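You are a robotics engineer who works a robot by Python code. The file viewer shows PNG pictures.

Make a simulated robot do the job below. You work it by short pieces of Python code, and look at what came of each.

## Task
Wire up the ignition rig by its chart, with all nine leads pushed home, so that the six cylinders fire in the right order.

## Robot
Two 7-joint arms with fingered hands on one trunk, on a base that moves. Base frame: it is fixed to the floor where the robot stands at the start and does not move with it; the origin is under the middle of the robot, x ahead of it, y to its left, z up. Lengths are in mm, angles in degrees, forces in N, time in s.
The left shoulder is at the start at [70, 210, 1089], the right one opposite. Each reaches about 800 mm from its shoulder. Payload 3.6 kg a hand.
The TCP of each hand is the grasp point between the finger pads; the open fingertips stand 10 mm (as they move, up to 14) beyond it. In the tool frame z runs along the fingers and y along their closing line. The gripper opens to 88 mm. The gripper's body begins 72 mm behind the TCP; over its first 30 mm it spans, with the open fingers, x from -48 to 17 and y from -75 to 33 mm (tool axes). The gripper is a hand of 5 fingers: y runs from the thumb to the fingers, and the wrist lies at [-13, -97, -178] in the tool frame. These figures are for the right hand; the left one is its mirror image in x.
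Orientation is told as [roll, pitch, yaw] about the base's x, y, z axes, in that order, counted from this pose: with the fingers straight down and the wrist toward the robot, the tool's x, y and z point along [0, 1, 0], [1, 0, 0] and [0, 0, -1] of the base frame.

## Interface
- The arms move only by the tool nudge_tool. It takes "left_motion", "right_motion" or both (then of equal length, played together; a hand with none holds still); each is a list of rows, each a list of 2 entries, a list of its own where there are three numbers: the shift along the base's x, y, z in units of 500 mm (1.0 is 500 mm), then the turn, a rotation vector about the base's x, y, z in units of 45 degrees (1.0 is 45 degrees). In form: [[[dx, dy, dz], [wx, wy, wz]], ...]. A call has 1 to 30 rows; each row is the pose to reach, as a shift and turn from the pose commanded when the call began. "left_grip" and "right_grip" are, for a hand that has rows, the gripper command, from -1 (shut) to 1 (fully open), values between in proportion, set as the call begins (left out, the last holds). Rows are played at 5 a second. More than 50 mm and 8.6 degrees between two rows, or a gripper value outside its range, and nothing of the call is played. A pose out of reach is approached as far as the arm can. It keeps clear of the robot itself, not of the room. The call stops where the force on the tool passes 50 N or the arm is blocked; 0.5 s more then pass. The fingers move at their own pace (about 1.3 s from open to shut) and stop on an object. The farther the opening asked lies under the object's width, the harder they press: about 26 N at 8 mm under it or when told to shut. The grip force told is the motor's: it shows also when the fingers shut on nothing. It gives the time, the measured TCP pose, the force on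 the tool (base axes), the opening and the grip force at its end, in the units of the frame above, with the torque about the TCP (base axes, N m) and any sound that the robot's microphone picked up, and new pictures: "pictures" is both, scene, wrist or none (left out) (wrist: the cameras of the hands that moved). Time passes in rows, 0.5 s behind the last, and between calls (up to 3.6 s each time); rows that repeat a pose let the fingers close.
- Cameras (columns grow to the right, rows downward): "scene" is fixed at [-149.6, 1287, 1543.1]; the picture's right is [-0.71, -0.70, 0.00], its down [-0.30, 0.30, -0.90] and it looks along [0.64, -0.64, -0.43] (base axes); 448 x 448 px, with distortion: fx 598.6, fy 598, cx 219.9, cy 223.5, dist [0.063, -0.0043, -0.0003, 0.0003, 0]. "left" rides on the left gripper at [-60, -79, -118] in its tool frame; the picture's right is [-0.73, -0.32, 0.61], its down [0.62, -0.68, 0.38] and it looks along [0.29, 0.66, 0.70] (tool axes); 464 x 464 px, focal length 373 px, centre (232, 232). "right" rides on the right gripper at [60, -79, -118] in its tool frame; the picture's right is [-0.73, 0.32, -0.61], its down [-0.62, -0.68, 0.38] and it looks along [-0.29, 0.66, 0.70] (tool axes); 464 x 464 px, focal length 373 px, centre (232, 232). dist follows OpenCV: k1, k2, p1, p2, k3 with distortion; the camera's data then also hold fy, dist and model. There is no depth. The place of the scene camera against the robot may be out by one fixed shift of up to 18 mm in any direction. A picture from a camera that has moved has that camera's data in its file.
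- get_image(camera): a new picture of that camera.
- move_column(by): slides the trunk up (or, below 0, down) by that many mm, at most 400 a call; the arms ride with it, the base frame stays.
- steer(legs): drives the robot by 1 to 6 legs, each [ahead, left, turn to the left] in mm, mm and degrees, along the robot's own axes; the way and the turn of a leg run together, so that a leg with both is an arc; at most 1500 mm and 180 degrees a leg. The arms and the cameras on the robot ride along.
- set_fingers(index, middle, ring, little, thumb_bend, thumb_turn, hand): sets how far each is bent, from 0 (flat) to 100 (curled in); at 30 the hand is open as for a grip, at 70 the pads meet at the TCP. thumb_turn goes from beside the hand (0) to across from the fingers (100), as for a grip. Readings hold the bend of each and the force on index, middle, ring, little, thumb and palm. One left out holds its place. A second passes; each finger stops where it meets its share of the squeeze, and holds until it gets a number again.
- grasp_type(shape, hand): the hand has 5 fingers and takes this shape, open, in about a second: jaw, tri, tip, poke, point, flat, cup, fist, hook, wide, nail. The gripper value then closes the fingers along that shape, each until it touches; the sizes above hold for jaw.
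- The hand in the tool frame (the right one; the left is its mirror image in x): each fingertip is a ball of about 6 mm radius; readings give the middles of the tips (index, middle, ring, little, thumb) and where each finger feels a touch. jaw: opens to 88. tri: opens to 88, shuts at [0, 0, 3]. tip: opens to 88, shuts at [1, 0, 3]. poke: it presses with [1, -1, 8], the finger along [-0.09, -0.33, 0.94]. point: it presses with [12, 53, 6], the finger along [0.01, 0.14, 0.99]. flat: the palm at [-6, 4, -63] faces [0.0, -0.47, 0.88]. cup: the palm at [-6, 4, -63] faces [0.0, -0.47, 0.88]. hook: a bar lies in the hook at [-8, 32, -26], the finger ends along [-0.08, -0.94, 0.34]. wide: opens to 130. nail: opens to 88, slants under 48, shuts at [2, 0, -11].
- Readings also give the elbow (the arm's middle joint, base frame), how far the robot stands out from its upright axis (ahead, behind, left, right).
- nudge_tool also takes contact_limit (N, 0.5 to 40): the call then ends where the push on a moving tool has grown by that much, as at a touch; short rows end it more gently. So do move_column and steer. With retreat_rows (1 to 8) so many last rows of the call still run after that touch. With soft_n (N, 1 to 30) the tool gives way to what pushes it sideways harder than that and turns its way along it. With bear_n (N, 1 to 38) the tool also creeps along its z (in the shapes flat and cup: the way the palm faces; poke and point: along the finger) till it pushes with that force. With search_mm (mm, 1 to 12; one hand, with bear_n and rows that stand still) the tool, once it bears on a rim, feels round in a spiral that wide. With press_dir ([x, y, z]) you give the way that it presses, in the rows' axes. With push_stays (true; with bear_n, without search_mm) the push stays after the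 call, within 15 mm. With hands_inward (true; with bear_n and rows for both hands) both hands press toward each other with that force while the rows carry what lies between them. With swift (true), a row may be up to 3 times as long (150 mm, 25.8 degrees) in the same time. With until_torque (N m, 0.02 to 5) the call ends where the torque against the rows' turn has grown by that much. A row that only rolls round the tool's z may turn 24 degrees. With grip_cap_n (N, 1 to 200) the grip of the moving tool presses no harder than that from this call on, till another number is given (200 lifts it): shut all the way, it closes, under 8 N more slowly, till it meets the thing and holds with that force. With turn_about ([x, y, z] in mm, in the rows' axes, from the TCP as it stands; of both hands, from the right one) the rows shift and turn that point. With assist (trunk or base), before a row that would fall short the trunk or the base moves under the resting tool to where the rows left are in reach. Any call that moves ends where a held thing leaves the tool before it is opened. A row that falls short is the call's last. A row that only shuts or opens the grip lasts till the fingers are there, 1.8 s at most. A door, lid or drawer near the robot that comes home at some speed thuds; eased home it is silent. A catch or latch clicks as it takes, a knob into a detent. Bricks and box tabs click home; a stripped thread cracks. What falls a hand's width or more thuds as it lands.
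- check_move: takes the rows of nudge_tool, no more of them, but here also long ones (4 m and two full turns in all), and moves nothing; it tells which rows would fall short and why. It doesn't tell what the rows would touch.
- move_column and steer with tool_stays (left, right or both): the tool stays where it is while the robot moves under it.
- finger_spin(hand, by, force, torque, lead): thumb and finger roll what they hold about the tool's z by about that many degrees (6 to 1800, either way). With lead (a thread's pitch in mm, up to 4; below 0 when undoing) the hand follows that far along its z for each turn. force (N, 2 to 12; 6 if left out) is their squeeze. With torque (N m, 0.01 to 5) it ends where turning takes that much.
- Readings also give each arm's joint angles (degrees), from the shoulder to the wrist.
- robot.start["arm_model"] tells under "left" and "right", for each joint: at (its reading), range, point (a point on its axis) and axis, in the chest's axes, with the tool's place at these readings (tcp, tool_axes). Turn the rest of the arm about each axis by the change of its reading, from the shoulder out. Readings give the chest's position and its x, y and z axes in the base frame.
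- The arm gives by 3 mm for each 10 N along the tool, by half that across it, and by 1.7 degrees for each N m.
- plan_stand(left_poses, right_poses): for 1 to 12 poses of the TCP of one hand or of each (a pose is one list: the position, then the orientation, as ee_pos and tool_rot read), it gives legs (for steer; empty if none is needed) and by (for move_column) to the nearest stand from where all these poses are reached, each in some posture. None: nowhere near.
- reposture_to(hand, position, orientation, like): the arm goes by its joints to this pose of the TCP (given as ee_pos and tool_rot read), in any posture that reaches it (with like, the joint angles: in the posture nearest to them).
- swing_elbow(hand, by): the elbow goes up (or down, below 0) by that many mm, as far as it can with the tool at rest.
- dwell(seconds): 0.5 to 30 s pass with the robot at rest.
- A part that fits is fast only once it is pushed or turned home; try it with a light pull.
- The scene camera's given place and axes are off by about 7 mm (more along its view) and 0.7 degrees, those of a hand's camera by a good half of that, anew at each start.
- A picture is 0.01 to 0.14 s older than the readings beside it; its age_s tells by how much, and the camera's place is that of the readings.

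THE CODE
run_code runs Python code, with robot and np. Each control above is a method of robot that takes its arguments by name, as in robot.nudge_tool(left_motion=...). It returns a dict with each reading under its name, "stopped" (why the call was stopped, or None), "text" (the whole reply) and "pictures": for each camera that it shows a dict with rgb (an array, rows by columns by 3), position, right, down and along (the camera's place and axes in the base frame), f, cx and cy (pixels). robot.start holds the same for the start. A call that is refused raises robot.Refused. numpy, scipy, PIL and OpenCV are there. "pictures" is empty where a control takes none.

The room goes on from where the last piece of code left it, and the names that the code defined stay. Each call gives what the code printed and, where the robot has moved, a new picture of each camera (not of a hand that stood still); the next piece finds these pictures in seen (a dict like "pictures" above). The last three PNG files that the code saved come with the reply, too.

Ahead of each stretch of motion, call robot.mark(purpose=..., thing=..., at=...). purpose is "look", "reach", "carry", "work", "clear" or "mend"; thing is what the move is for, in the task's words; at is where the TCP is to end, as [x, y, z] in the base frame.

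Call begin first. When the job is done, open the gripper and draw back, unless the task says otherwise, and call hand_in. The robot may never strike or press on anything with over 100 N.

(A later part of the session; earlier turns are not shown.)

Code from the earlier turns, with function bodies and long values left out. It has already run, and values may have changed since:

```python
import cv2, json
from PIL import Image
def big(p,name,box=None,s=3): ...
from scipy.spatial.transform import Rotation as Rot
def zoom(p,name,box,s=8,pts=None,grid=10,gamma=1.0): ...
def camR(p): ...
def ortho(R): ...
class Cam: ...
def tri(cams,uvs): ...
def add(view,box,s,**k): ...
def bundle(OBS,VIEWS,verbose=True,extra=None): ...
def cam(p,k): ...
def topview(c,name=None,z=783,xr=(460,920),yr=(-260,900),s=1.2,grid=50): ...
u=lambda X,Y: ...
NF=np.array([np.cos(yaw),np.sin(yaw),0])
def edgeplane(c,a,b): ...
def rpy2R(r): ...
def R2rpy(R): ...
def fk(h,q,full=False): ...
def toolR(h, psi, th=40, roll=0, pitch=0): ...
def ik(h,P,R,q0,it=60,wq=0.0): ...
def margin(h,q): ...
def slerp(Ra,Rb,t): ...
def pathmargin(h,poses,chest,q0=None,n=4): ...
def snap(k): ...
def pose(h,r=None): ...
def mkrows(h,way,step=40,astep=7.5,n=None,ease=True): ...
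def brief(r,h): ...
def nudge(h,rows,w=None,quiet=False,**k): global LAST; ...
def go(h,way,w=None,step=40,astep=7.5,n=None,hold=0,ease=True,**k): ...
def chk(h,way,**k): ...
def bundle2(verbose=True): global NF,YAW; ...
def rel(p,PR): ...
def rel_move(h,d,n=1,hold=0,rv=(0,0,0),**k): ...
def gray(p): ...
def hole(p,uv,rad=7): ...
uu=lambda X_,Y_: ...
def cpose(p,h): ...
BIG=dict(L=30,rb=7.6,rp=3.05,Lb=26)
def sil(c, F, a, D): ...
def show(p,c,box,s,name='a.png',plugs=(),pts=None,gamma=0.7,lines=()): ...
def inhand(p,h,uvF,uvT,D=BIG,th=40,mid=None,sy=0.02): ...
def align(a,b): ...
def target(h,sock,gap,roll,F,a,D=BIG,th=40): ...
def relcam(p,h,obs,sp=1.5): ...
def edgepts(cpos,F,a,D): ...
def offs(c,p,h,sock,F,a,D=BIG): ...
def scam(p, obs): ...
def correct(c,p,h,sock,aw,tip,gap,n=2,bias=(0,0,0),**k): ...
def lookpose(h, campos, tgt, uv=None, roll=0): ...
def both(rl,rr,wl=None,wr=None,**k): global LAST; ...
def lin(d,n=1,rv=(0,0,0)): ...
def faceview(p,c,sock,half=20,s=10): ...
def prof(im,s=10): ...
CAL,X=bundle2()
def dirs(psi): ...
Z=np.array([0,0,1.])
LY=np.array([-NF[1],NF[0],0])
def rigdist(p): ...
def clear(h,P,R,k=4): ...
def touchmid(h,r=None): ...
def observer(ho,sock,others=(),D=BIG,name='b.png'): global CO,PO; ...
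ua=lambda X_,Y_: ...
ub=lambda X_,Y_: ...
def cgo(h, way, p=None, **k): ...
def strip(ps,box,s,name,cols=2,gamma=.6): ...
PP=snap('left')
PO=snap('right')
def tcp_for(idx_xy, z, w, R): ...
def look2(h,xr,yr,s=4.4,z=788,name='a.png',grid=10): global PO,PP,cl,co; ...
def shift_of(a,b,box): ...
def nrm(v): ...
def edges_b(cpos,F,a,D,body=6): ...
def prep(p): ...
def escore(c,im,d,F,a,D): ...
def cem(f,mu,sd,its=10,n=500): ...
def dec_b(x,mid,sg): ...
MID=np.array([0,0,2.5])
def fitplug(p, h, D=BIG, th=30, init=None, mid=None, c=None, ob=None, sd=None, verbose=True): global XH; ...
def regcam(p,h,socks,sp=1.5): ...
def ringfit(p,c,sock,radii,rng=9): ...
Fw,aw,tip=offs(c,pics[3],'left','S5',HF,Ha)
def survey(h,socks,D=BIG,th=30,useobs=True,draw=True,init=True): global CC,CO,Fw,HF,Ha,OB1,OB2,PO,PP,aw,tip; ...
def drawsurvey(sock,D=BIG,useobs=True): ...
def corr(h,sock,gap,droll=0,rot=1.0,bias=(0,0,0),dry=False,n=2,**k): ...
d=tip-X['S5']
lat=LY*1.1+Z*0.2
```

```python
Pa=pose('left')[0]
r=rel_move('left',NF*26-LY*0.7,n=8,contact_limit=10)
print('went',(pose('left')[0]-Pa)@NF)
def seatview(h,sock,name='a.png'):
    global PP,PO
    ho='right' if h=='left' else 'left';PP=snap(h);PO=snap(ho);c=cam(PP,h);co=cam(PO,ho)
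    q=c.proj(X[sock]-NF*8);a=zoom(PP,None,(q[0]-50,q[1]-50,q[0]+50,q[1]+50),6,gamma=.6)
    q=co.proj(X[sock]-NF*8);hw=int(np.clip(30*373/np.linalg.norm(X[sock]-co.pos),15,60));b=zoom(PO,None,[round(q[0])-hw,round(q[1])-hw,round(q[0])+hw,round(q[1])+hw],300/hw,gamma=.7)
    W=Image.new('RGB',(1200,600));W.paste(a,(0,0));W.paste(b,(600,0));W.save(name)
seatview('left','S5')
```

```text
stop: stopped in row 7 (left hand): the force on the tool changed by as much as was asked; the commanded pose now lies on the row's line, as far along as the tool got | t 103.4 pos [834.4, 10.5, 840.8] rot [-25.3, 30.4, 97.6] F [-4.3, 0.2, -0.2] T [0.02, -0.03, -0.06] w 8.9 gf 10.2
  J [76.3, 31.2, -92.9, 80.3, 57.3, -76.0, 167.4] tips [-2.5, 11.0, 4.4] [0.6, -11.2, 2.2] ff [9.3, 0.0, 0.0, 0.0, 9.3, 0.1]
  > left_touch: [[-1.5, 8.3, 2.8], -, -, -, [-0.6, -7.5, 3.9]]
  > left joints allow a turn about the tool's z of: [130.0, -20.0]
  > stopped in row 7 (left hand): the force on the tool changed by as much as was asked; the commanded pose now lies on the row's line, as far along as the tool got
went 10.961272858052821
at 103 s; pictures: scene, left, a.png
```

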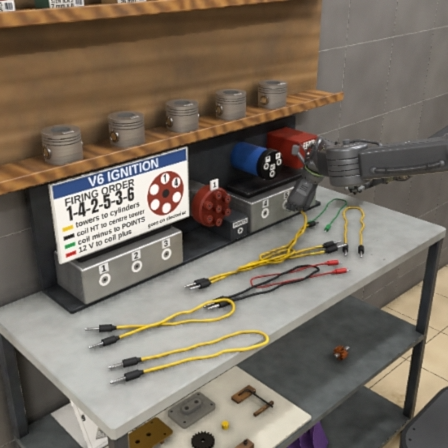

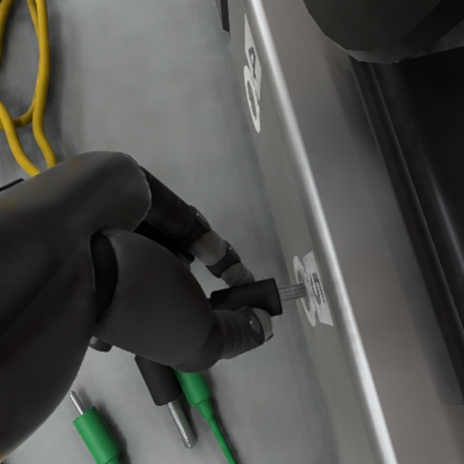

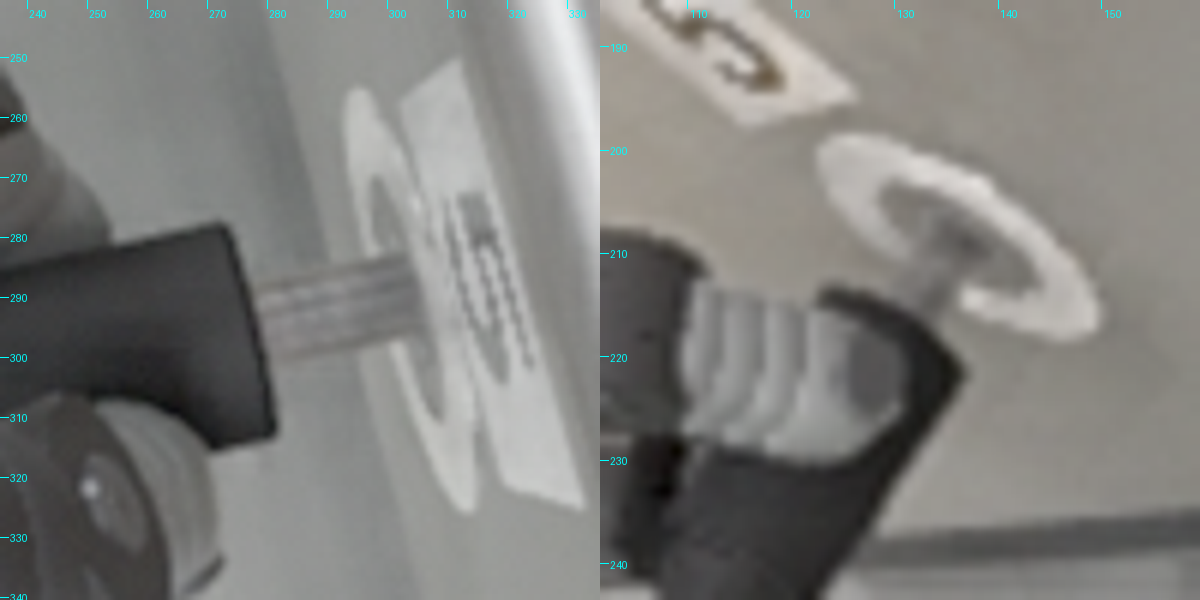

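```python
Pa=pose('left')[0]
r=rel_move('left',[0,0,0],n=1,hold=1,w=0,grip_cap_n=22,quiet=True)
r=rel_move('left',NF*22,n=9,contact_limit=22)
print('went',(pose('left')[0]-Pa)@NF)
seatview('left','S5')
```

```text
stop: None | t 106.3 pos [851.8, 10.4, 842.0] rot [-25.3, 30.5, 97.8] F [-18.4, -0.7, 0.4] T [-0.03, 0.09, 0.1] w 7.9 gf 22.2
  J [76.2, 28.2, -92.0, 73.4, 58.3, -75.0, 163.5] tips [-0.3, 10.6, 2.5] [7.0, -9.0, 1.2] ff [19.9, 0.1, 0.0, 0.1, 21.4, 0.0]
  > left_touch: [[0.1, 8.0, 3.1], -, -, -, [6.4, -5.8, 1.0]]
  > left joints allow a turn about the tool's z of: [130.0, -30.0]
  > heard: snap
went 17.389103373355784
at 106 s; pictures: scene, left, a.png
```

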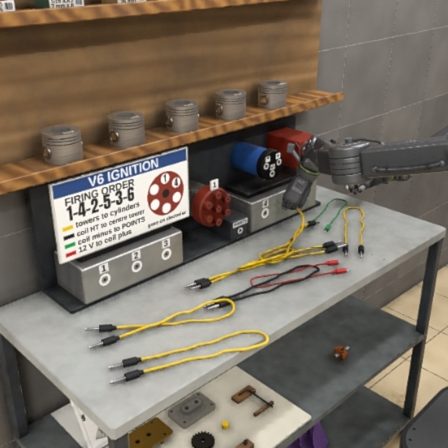

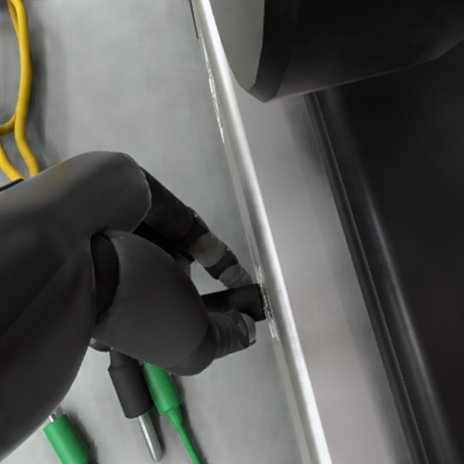

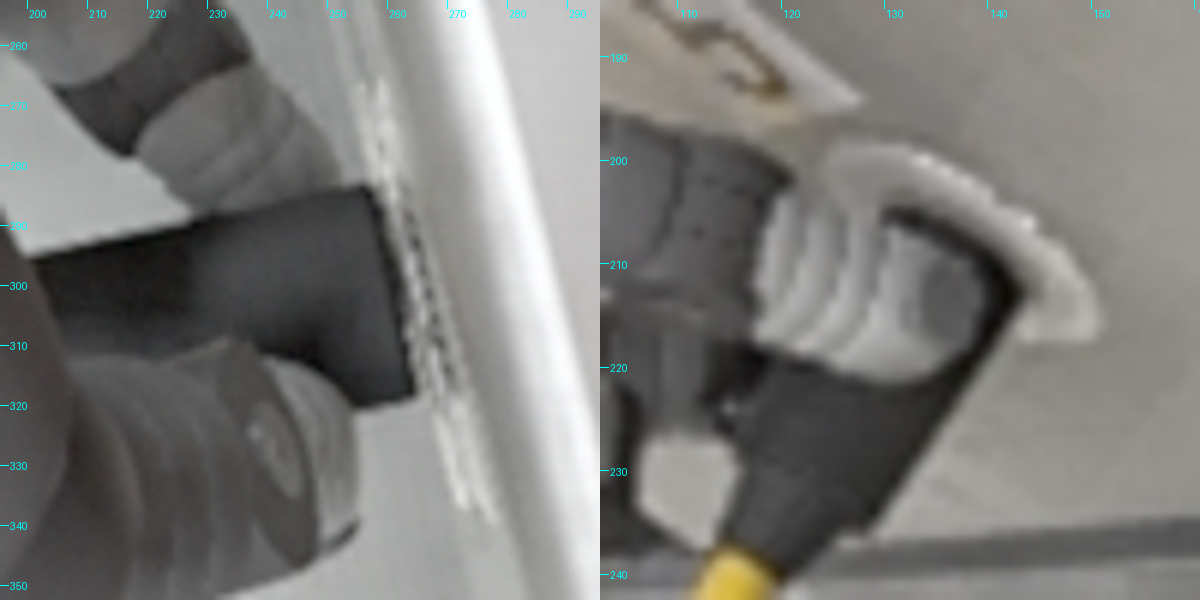

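```python
r=rel_move('left',-NF*10,n=3)
r=rel_move('left',-NF*2.5,n=2,contact_limit=4)
seatview('left','S5')
```

```text
stop: None | t 107.2 pos [850.3, 10.6, 841.5] rot [-25.8, 30.5, 97.6] F [-2.2, -0.8, 1.1] T [0.01, 0.01, 0.03] w 7.8 gf 22.3
  J [76.1, 29.3, -91.9, 75.9, 57.4, -75.3, 165.0] tips [-1.4, 9.6, 3.2] [4.6, -9.9, 2.4] ff [21.0, 0.0, 0.1, 0.1, 21.6, 0.1]
  > left_touch: [[-0.1, 8.5, 3.0], -, -, -, [4.2, -6.9, 2.0]]
  > left joints allow a turn about the tool's z of: [130.0, -30.0]
stop: stopped in row 2 (left hand): the force on the tool changed by as much as was asked; the commanded pose now lies on the row's line, as far along as the tool got | t 108.5 pos [848.8, 10.4, 841.5] rot [-25.8, 30.5, 97.7] F [3.4, 0.4, 0.0] T [0.03, 0.01, 0.06] w 7.7 gf 22.1
  J [76.0, 29.5, -91.9, 76.5, 57.2, -75.5, 165.4] tips [-1.4, 9.6, 3.2] [4.3, -10.6, 1.8] ff [21.2, 0.0, 0.1, 0.0, 21.2, 0.0]
  > left_touch: [[-0.7, 7.0, 3.2], -, -, -, [2.8, -6.7, 2.3]]
  > left joints allow a turn about the tool's z of: [130.0, -30.0]
  > stopped in row 2 (left hand): the force on the tool changed by as much as was asked; the commanded pose now lies on the row's line, as far along as the tool got
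at 108 s; pictures: scene, left, a.png
```

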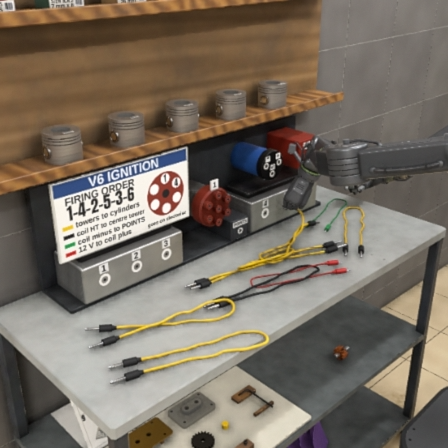

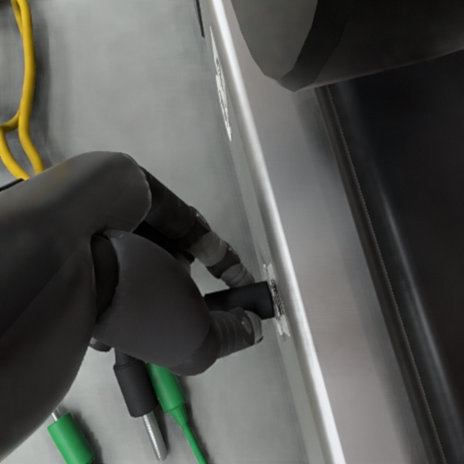

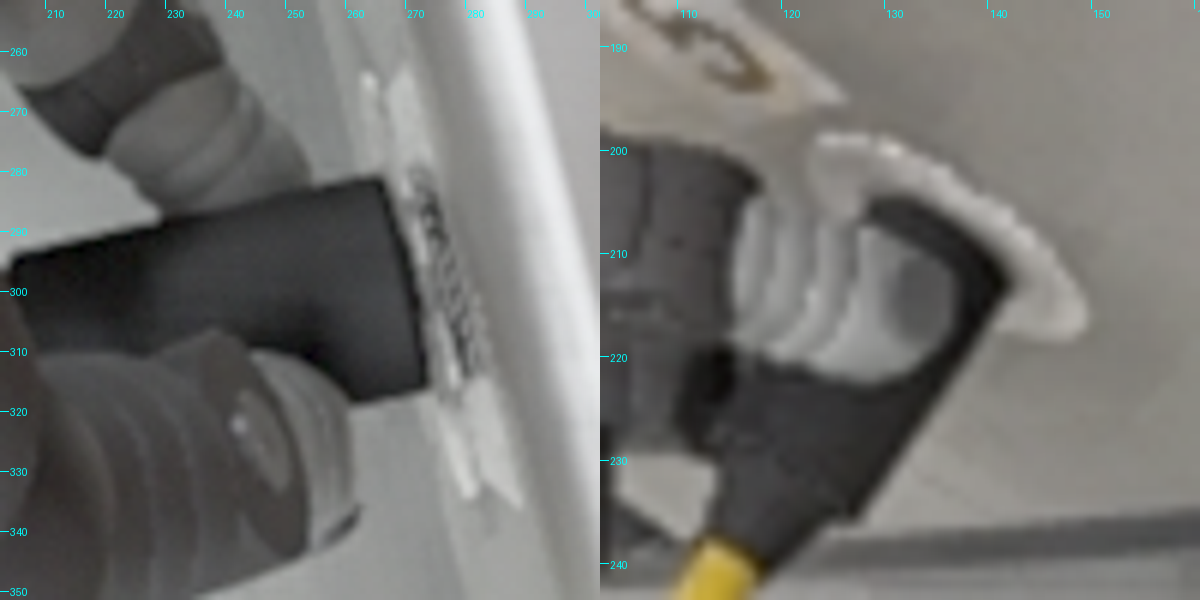

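```python
PLUGGED=['S5']
P_,R_=pose('left');Rg=toolR('left',-75,30)
robot.mark(purpose='clear',thing='yellow lead, plug in cylinder 5',at=[770,30,900])
r=rel_move('left',NF*1.5,n=1,hold=1,w=28,quiet=True)
r=go('left',[(P_-R_[:,2]*35,R_),([775,35,900],Rg)],step=25)
look2('left',(620,870),(-110,160),s=2.5,grid=20)
ps=snap('scene');topview(cam(ps,'scene'),'c.png',z=786,xr=(520,900),yr=(-150,650),s=1.7)
```

```text
stop: None | t 113.0 pos [773.8, 34.5, 901.4] rot [-30.0, 0.3, 14.8] F [-0.4, -0.3, -0.4] T [-0.01, 0.0, 0.03] w 28.4 gf 0.1
  J [91.9, 57.2, -112.3, 108.4, 42.6, -36.4, 103.7] tips [-0.4, 19.7, 3.9] [0.6, -21.2, 2.5] ff [0.0, 0.0, 0.0, 0.0, 0.1, 0.1]
  > left joints allow a turn about the tool's z of: [130.0, -130.0]
at 113 s; pictures: scene, left, a.png, c.png
```

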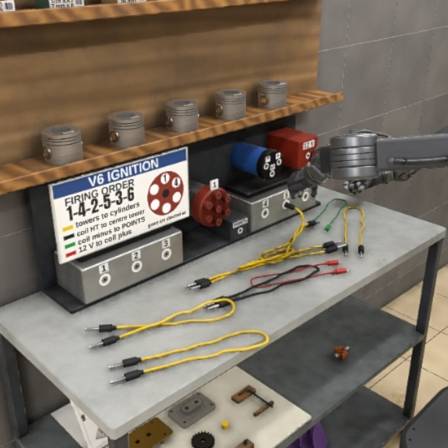

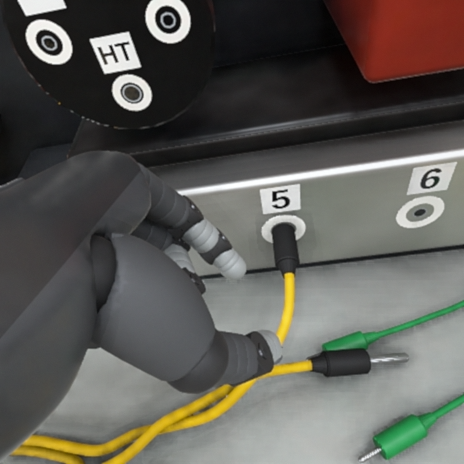

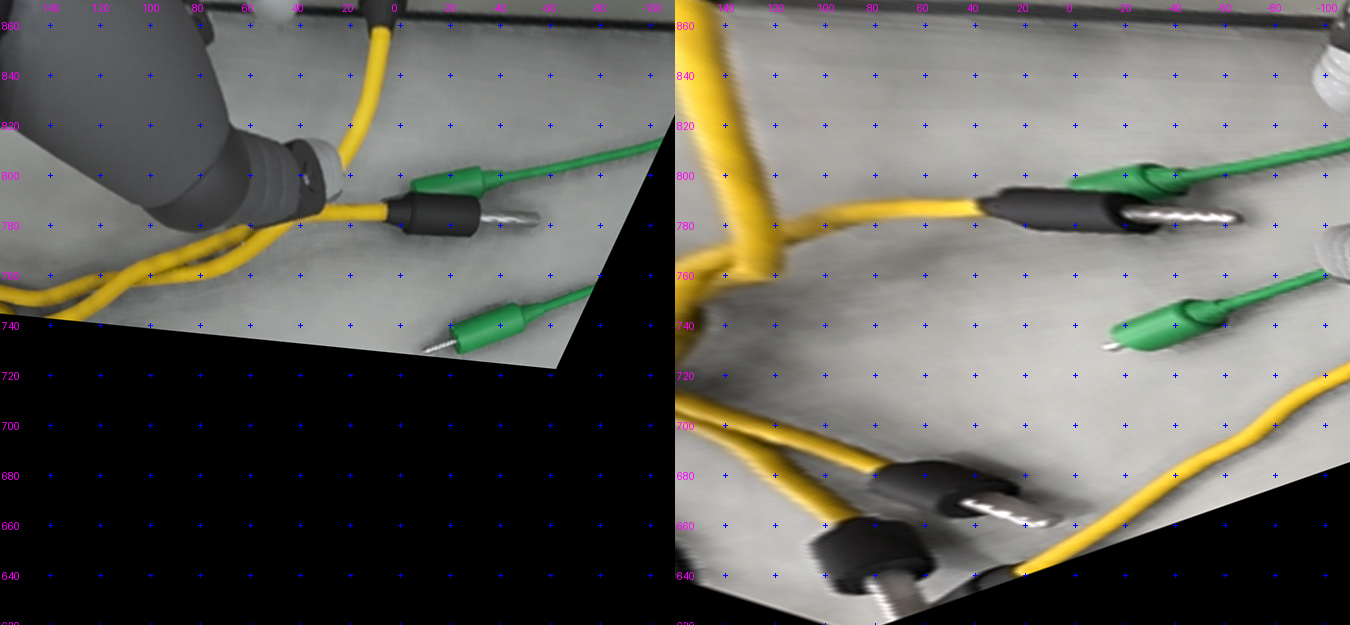

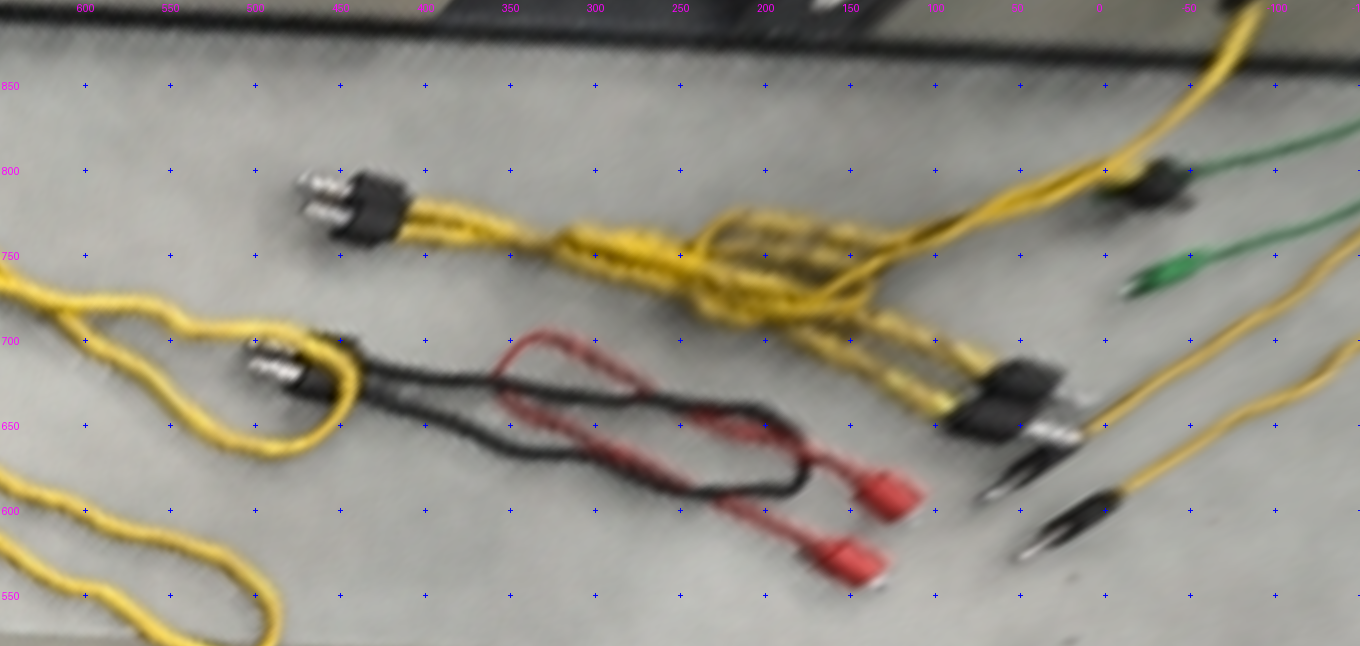

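```python
zoom(PP,'a.png',(90,280,440,464),s=4,gamma=.7);zoom(PO,'b.png',(0,190,220,400),s=6,gamma=.8)
def fitfree(views,F0,psi0,D=BIG,pitch0=0,sd=(3,3,3,4,4),zsig=None,verbose=True):
    # a plug that lies somewhere: front centre and axis from one or more (picture, camera)
    I=[prep(p) for p,c in views]
    def dec(x):
        s,t=np.radians(x[:,3]),np.radians(x[:,4]);return x[:,:3],np.stack([np.cos(s)*np.cos(t),np.sin(s)*np.cos(t),np.sin(t)],1)
    def f(x,fine):
        F,a=dec(x);s=0
        for im,(p,c) in zip(I,views):
            Q=escore(c,im[fine],0.9 if fine else 1.5,F,a,D)
            s=s+Q+bscore(c,im[fine],0.9 if fine else 1.5,F,a,D)
        if zsig: s=s-0.5*((x[:,2]-F0[2])/zsig)**2-0.5*((x[:,4]-pitch0)/(zsig*2))**2
        return s
    x,s=cem(f,list(F0)+[psi0,pitch0],sd,its=12);F,a=dec(x[None])
    if verbose: print('plug at',x.round(1),'score %.1f'%s)
    return F[0],a[0]
def bscore(c,im,d,F,a,D):
    v=nrm(F-c.pos);n=nrm(np.cross(a,v));t=np.linspace(-8,-D['Lb']+1,7);s=0
    for sg in(1,-1):
        Q=F[:,None]+a[:,None]*t[None,:,None]+sg*D['rb']*n[:,None];q=c.proj(Q);nn=nrm(c.proj(Q+n[:,None]*.1)-q)*d
        A=(q+nn).astype(np.float32);B_=(q-nn).astype(np.float32)
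        g=np.linalg.norm(cv2.remap(im,A[...,0],A[...,1],cv2.INTER_LINEAR)-cv2.remap(im,B_[...,0],B_[...,1],cv2.INTER_LINEAR),axis=-1);s=s+np.log1p(np.minimum(g,4)/0.6).sum(-1)
    return s
cl,_=regcam(PP,'left',['S6','HT','MI','PL']);co,_=regcam(PO,'right',['S6','S4'],2.5)
F2,a2=fitfree([(PP,cl),(PO,co)],[781,-29,793],-93,pitch0=-6)
show(PP,cl,(300,320,430,390),7,'c.png',plugs=[(F2,a2,BIG)])
```

```text
left S6 [ 1.5 -0.7] 1.84; HT [-0.8 -2.6] 2.36; MI [-1.  -3.5] 2.73; PL [-0.7 -3.6] 2.55; cam shift [ 0.3 -0.1 -1.6] [ 0.01 -0.06  0.11] res 1.0
right S6 [ 1.9 -1.6] 1.96; S4 [ 0.5 -0.9] 1.70; cam shift [-0.6  2.8 -0.5] [-0.03  0.01 -0.03] res 0.5
plug at [782.8 -27.2 791.8 -87.1 -13.1] score 208.9
at 113 s; pictures: a.png, b.png, c.png
```

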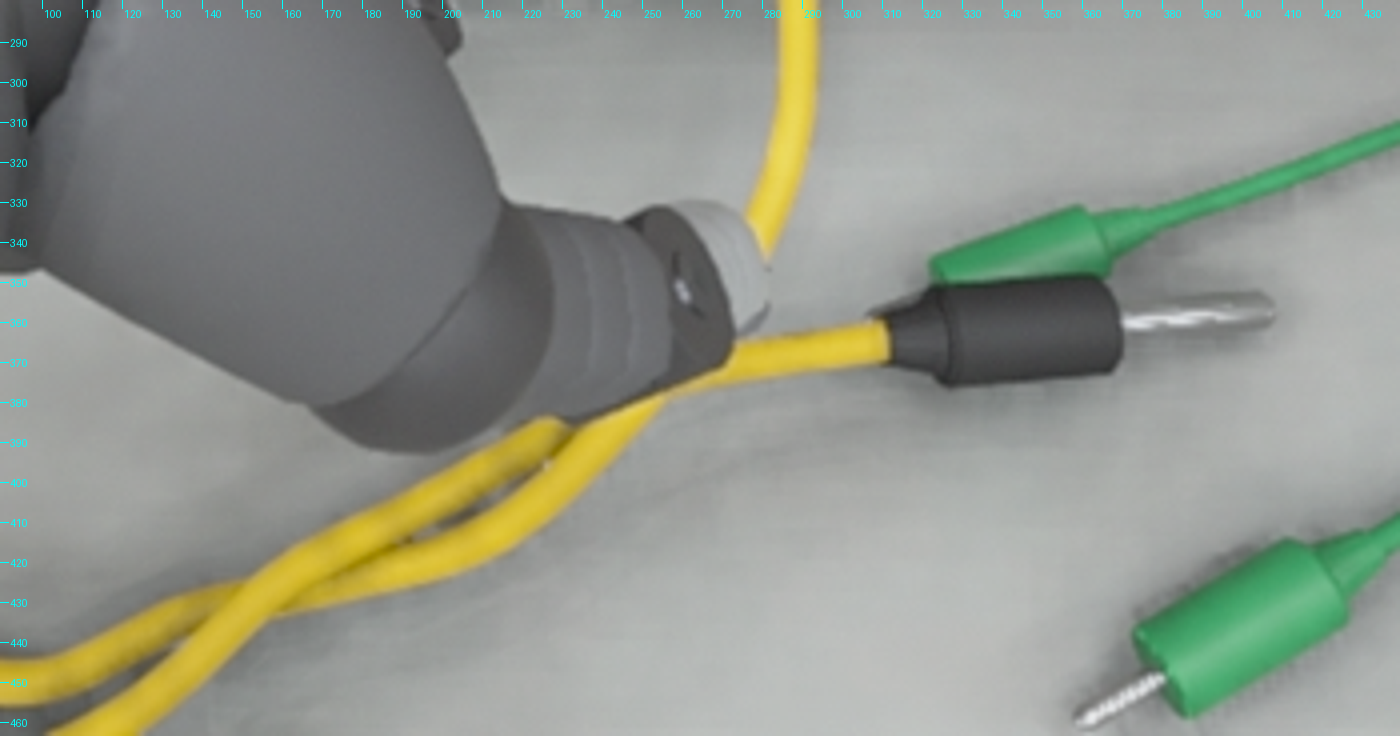

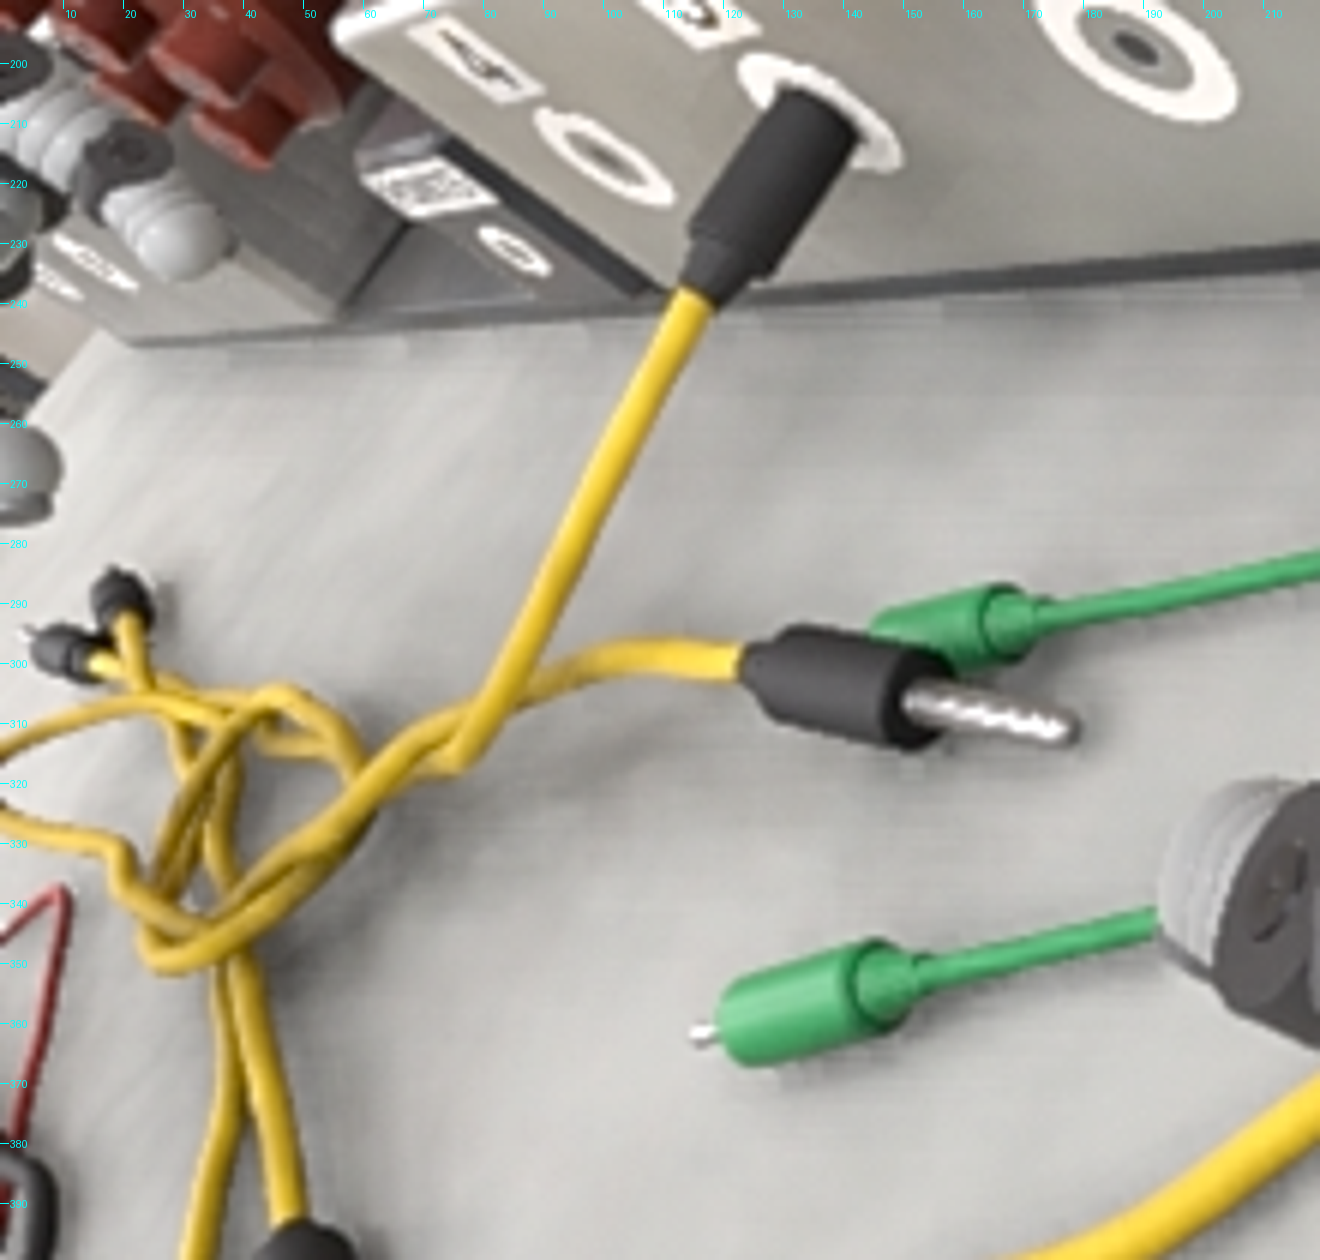

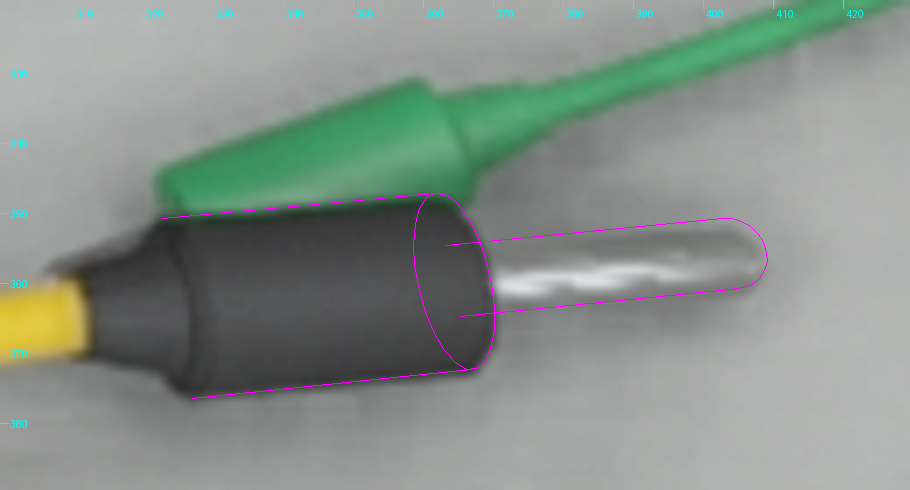

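```python
def graspR(h,a,th=30,roll=0):
    psi=np.degrees(np.arctan2(a[1],a[0]));R=align(dirs(psi)[0],a)@toolR(h,psi,th)
    return Rot.from_rotvec(a*np.radians(roll)*(1 if h=='right' else -1)).as_matrix()@R
for th in (22,30):
  for roll in (-15,-20):
    Rg=graspR('left',a2,th,roll);Pg=F2-a2*13.5-Rg@MID;print(th,roll,Pg.round(1),clear('left',Pg,Rg,5))
Rg=graspR('left',a2,30,-17);Pg=F2-a2*13.5-Rg@MID
robot.mark(purpose='reach',thing='yellow lead of cylinder 5, second plug',at=Pg.tolist())
pre=Pg+a2*[1,1,0]*8+Z*16
way=[(Pg+a2*[1,1,0]*22+Z*55+[-8,0,0],Rg),(pre,Rg)];chk('left',way+[(Pg,Rg)])
r=cgo('left',way,w=23,step=15,contact_limit=5)
look2('left',(720,850),(-80,70),z=793)
zoom(PO,'b.png',(0,190,220,400),s=5,gamma=.8)
```

```text
22 -15 [781.5 -13.7 797.2] [(-3, 'pip3', 'plugS5'), (2, 'k3', 'plugS5'), (6, 'pip2', 'plugS5'), (6, 'pip4', 'plugS5'), (9, 'k4', 'plugS5')]
22 -20 [781.3 -13.7 797.2] [(-3, 'pip3', 'plugS5'), (4, 'k3', 'plugS5'), (5, 'pip2', 'plugS5'), (7, 'pip4', 'plugS5'), (10, 'k4', 'plugS5')]
30 -15 [781.5 -13.3 797.1] [(2, 'k3', 'plugS5'), (2, 'pip3', 'plugS5'), (5, 'pip2', 'plugS5'), (11, 'k1', 'plugS5'), (12, 'pip4', 'plugS5')]
30 -20 [781.3 -13.3 797.1] [(0, 'pip3', 'plugS5'), (3, 'k3', 'plugS5'), (4, 'pip2', 'plugS5'), (11, 'pip4', 'plugS5'), (13, 'k1', 'plugS5')]
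every row is in reach
left fingertips at the last pose, as now bent (base frame): [[802.0, -15.0, 798.0], [769.0, 5.0, 830.0], [766.0, 20.0, 831.0], [764.0, 31.0, 833.0], [762.0, -14.0, 788.0]]
stop: None | t 119.0 pos [781.9, -21.5, 811.5] rot [-16.2, -16.7, -1.1] F [-1.4, -0.4, 1.6] T [0.07, 0.02, 0.01] w 20.9 gf 0.1
  J [74.7, 45.1, -109.5, 101.6, 3.4, -39.9, 111.2] tips [0.1, 16.7, 2.2] [0.4, -17.5, 3.6] ff [0.0, 0.0, 0.0, 0.0, 0.0, 0.1]
  > left joints allow a turn about the tool's z of: [330.0, -110.0]
at 119 s; pictures: scene, left, a.png, b.png
```

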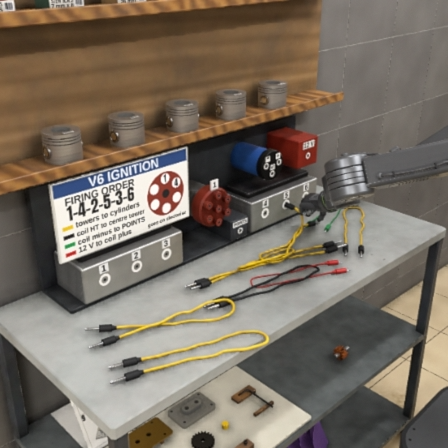

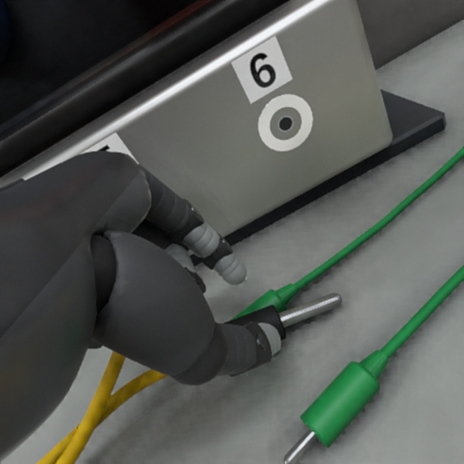

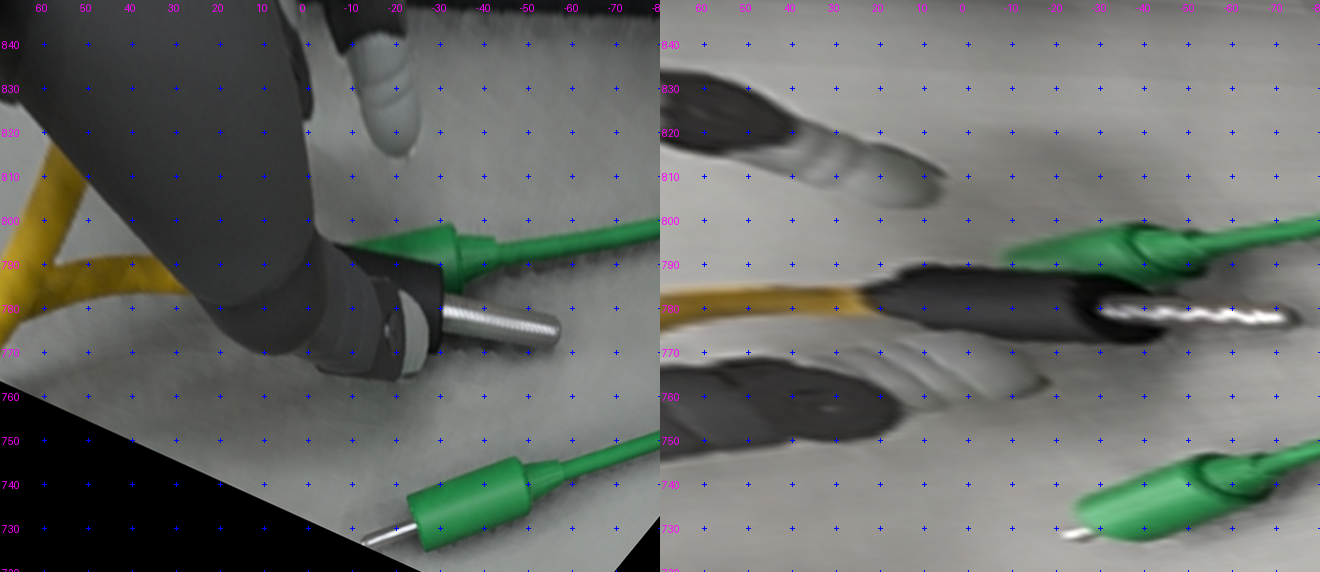

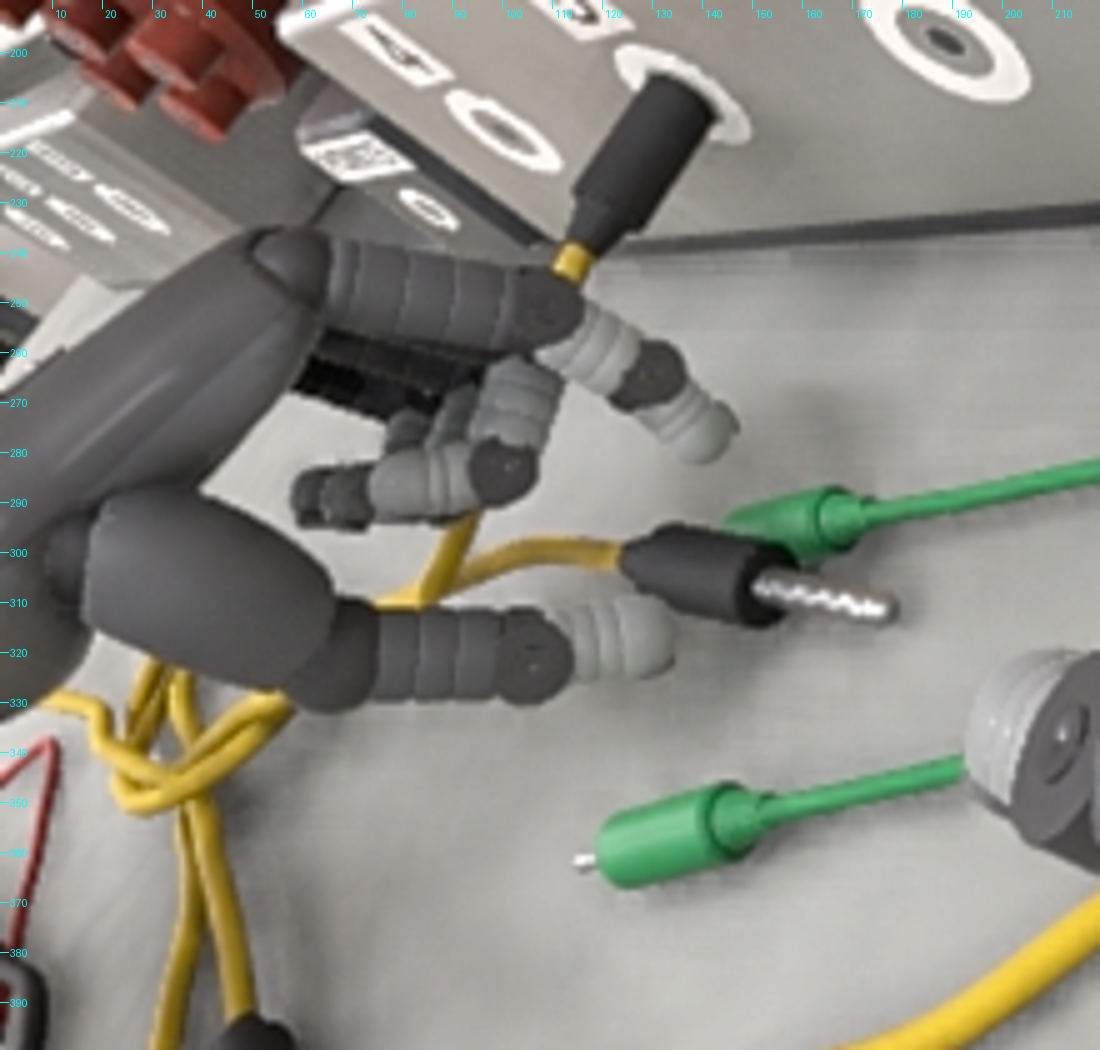

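```python
def refit(h,F,a,D=BIG,socks=(),osocks=(),useobs=True,sd=(2,2,2,3,3),zsig=None):
    global PP,PO,cl,co
    ho='right' if h=='left' else 'left';PP=snap(h);cl=cam(PP,h);v=[(PP,cl)]
    if useobs:
        PO=snap(ho);co=regcam(PO,ho,list(osocks),2.5)[0] if osocks else cam(PO,ho);v.append((PO,co))
    F,a=fitfree(v,F,np.degrees(np.arctan2(a[1],a[0])),D,np.degrees(np.arcsin(a[2])),sd,zsig)
    P,R=cpose(PP,h);print('body centre in tool',(R.T@(F-a*13.5-P)).round(1),'axis',(R.T@a).round(2))
    q=cl.proj(F);im=show(PP,cl,(q[0]-90,q[1]-70,q[0]+80,q[1]+70),4,None,plugs=[(F,a,D)],gamma=.6)
    if useobs:
        q=co.proj(F);b=show(PO,co,(q[0]-50,q[1]-40,q[0]+40,q[1]+40),7,None,plugs=[(F,a,D)]);W=Image.new('RGB',(im.width+b.width,im.height));W.paste(im,(0,0));W.paste(b,(im.width,0));im=W
    im.save('a.png');return F,a
F2,a2=refit('left',F2,a2,osocks=['S6','S4'])
Rg=graspR('left',a2,28,-17);Pg=F2-a2*13.5-Rg@MID
r=cgo('left',[(Pg+Z*1.0,Rg)],step=4,contact_limit=6)
F2,a2=refit('left',F2,a2,osocks=['S6','S4'])
zoom(PO,'b.png',(0,190,220,400),s=5,gamma=.8)
```

```text
right S6 [0.6 1.3] 1.98; S4 [-0.   0.9] 1.70; cam shift [1.1 1.2 0.5] [-0.02 -0.01 -0.02] res 0.3
plug at [781.4 -29.6 790.7 -88.6 -13.6] score 193.3
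body centre in tool [10.2 -5.6 14.3] axis [-0.87 -0.02  0.5 ]
stop: None | t 120.4 pos [781.7, -17.7, 800.8] rot [-13.8, -16.6, -2.9] F [0.3, -2.3, 5.7] T [0.27, -0.09, -0.09] w 21.4 gf 0.1
  J [75.4, 44.1, -112.0, 100.1, 2.5, -39.4, 111.1] tips [0.1, 16.7, 2.2] [-0.3, -18.9, 3.1] ff [0.1, 0.0, 0.1, 0.0, 0.0, 0.1]
  > left joints allow a turn about the tool's z of: [330.0, -120.0]
right S6 [0.7 1.3] 1.94; S4 [-0.2  0.9] 1.66; cam shift [1.3 1.5 0.5] [-0.04 -0.01 -0.02] res 0.4
plug at [780.7 -29.  791.2 -88.9 -13.5] score 199.0
body centre in tool [ 3.1 -2.8  5.4] axis [-0.88  0.    0.47]
at 120 s; pictures: scene, left, a.png, b.png
```

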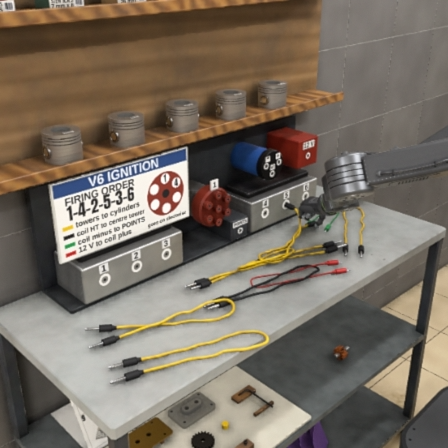

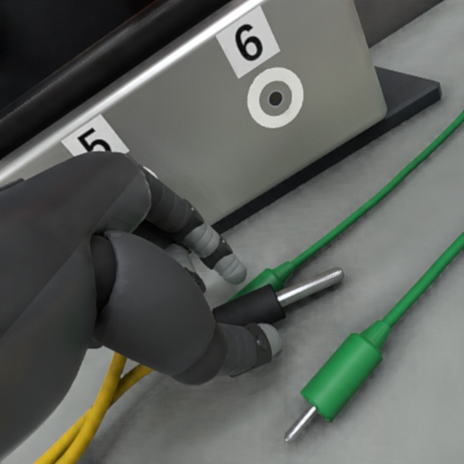

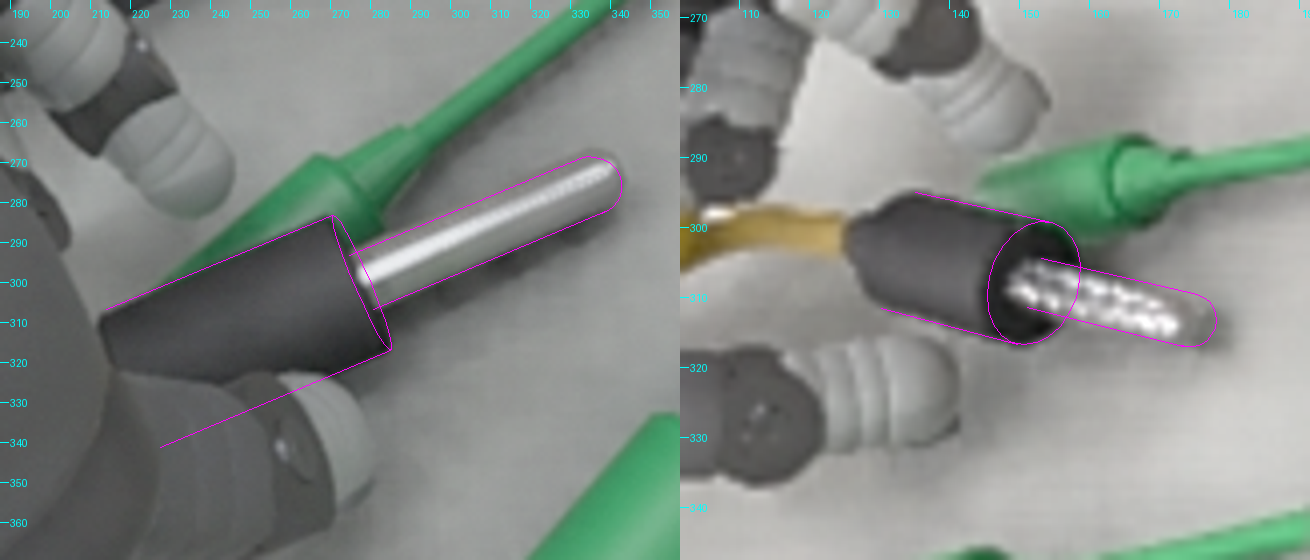

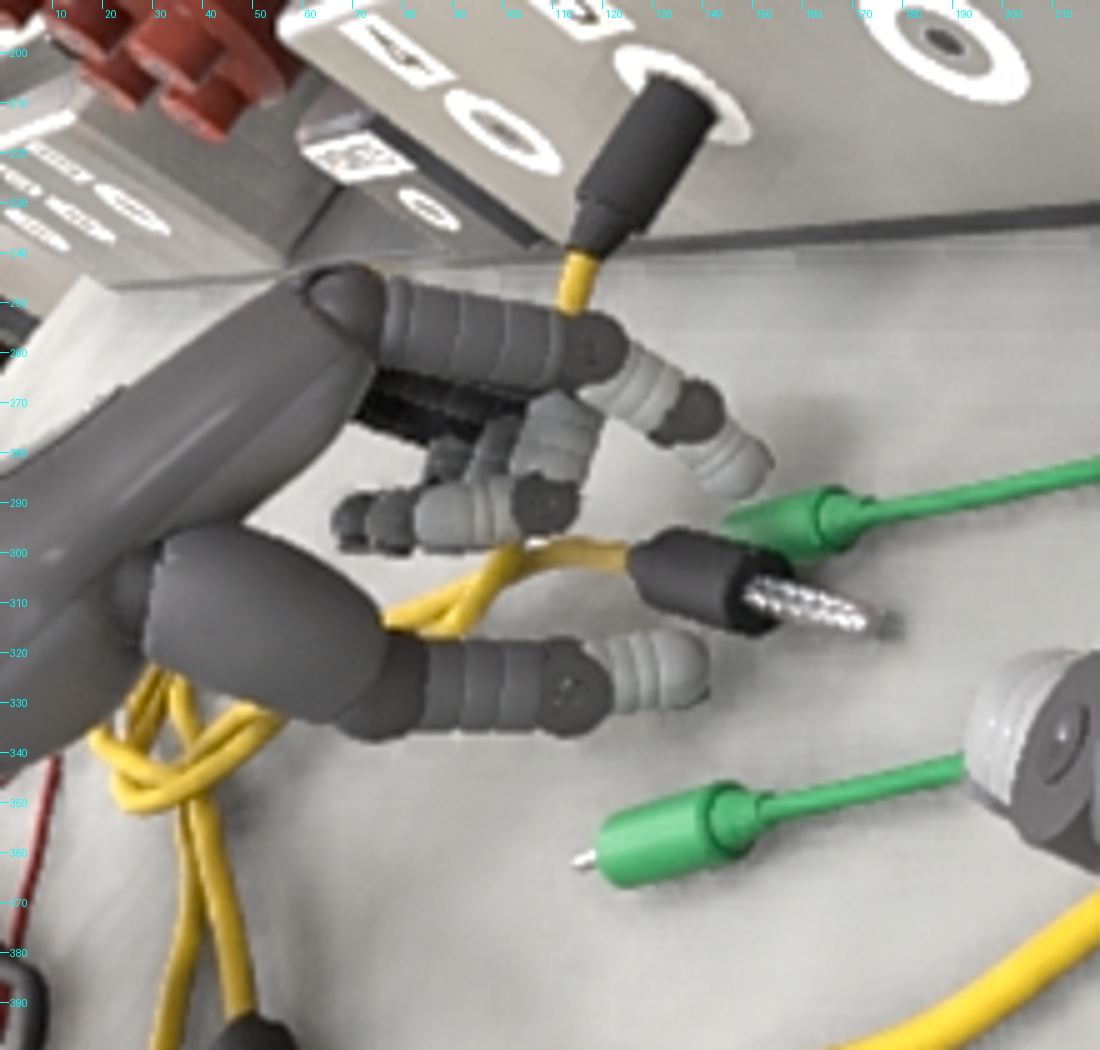

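```python
P_,R_=cpose(PP,'left');d=(F2-a2*13.8)-(P_+R_@MID);print(d)
r=rel_move('left',d*1.15,n=2)
r=rel_move('left',[0,0,0],n=1,hold=3,w=0,grip_cap_n=10)
F2,a2=refit('left',F2,a2,osocks=['S6','S4'])
HF,Ha=fitplug(PP,'left')
```

```text
[-1.57775457  2.6892248  -4.19943319]
stop: None | t 121.2 pos [778.5, -14.2, 795.4] rot [-13.9, -16.5, -2.8] F [-1.1, -2.5, 5.5] T [0.16, -0.04, -0.09] w 21.9 gf 0.0
  J [74.5, 44.7, -111.8, 100.2, 1.5, -39.1, 111.6] tips [-1.1, 18.5, 3.7] [-0.6, -17.7, 2.6] ff [1.1, 0.0, 0.0, 0.1, 2.0, 0.0]
  > left_touch: [[0.9, 15.3, 8.1], -, -, -, [3.7, -18.9, 9.9]]
  > left joints allow a turn about the tool's z of: [330.0, -120.0]
stop: None | t 123.2 pos [779.4, -13.1, 795.3] rot [-13.9, -16.7, -2.8] F [2.2, -2.9, 6.7] T [0.08, -0.09, -0.03] w 12.0 gf 10.4
  J [74.5, 44.8, -111.7, 100.2, 1.3, -39.1, 111.7] tips [0.9, 14.8, 2.8] [-0.6, -7.6, 1.1] ff [13.0, 0.0, 0.0, 0.1, 8.9, 0.1]
  > left_touch: [[0.4, 13.1, 5.1], -, -, -, [-1.1, -3.8, 3.3]]
  > left joints allow a turn about the tool's z of: [330.0, -120.0]
right S6 [0.6 1.3] 1.95; S4 [-0.   0.9] 1.73; cam shift [1.1 1.2 0.6] [-0.03 -0.01 -0.02] res 0.3
plug at [783.1 -28.  794.4 -88.8  -7.5] score 208.4
body centre in tool [-0.2  3.7  1.5] axis [-0.92  0.03  0.38]
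plug fit [behind,dy,dn,tilt,yaw] [13.6  1.8 -3.5 29.   5.7] score 76.7
at 123 s; pictures: scene, left, a.png
```

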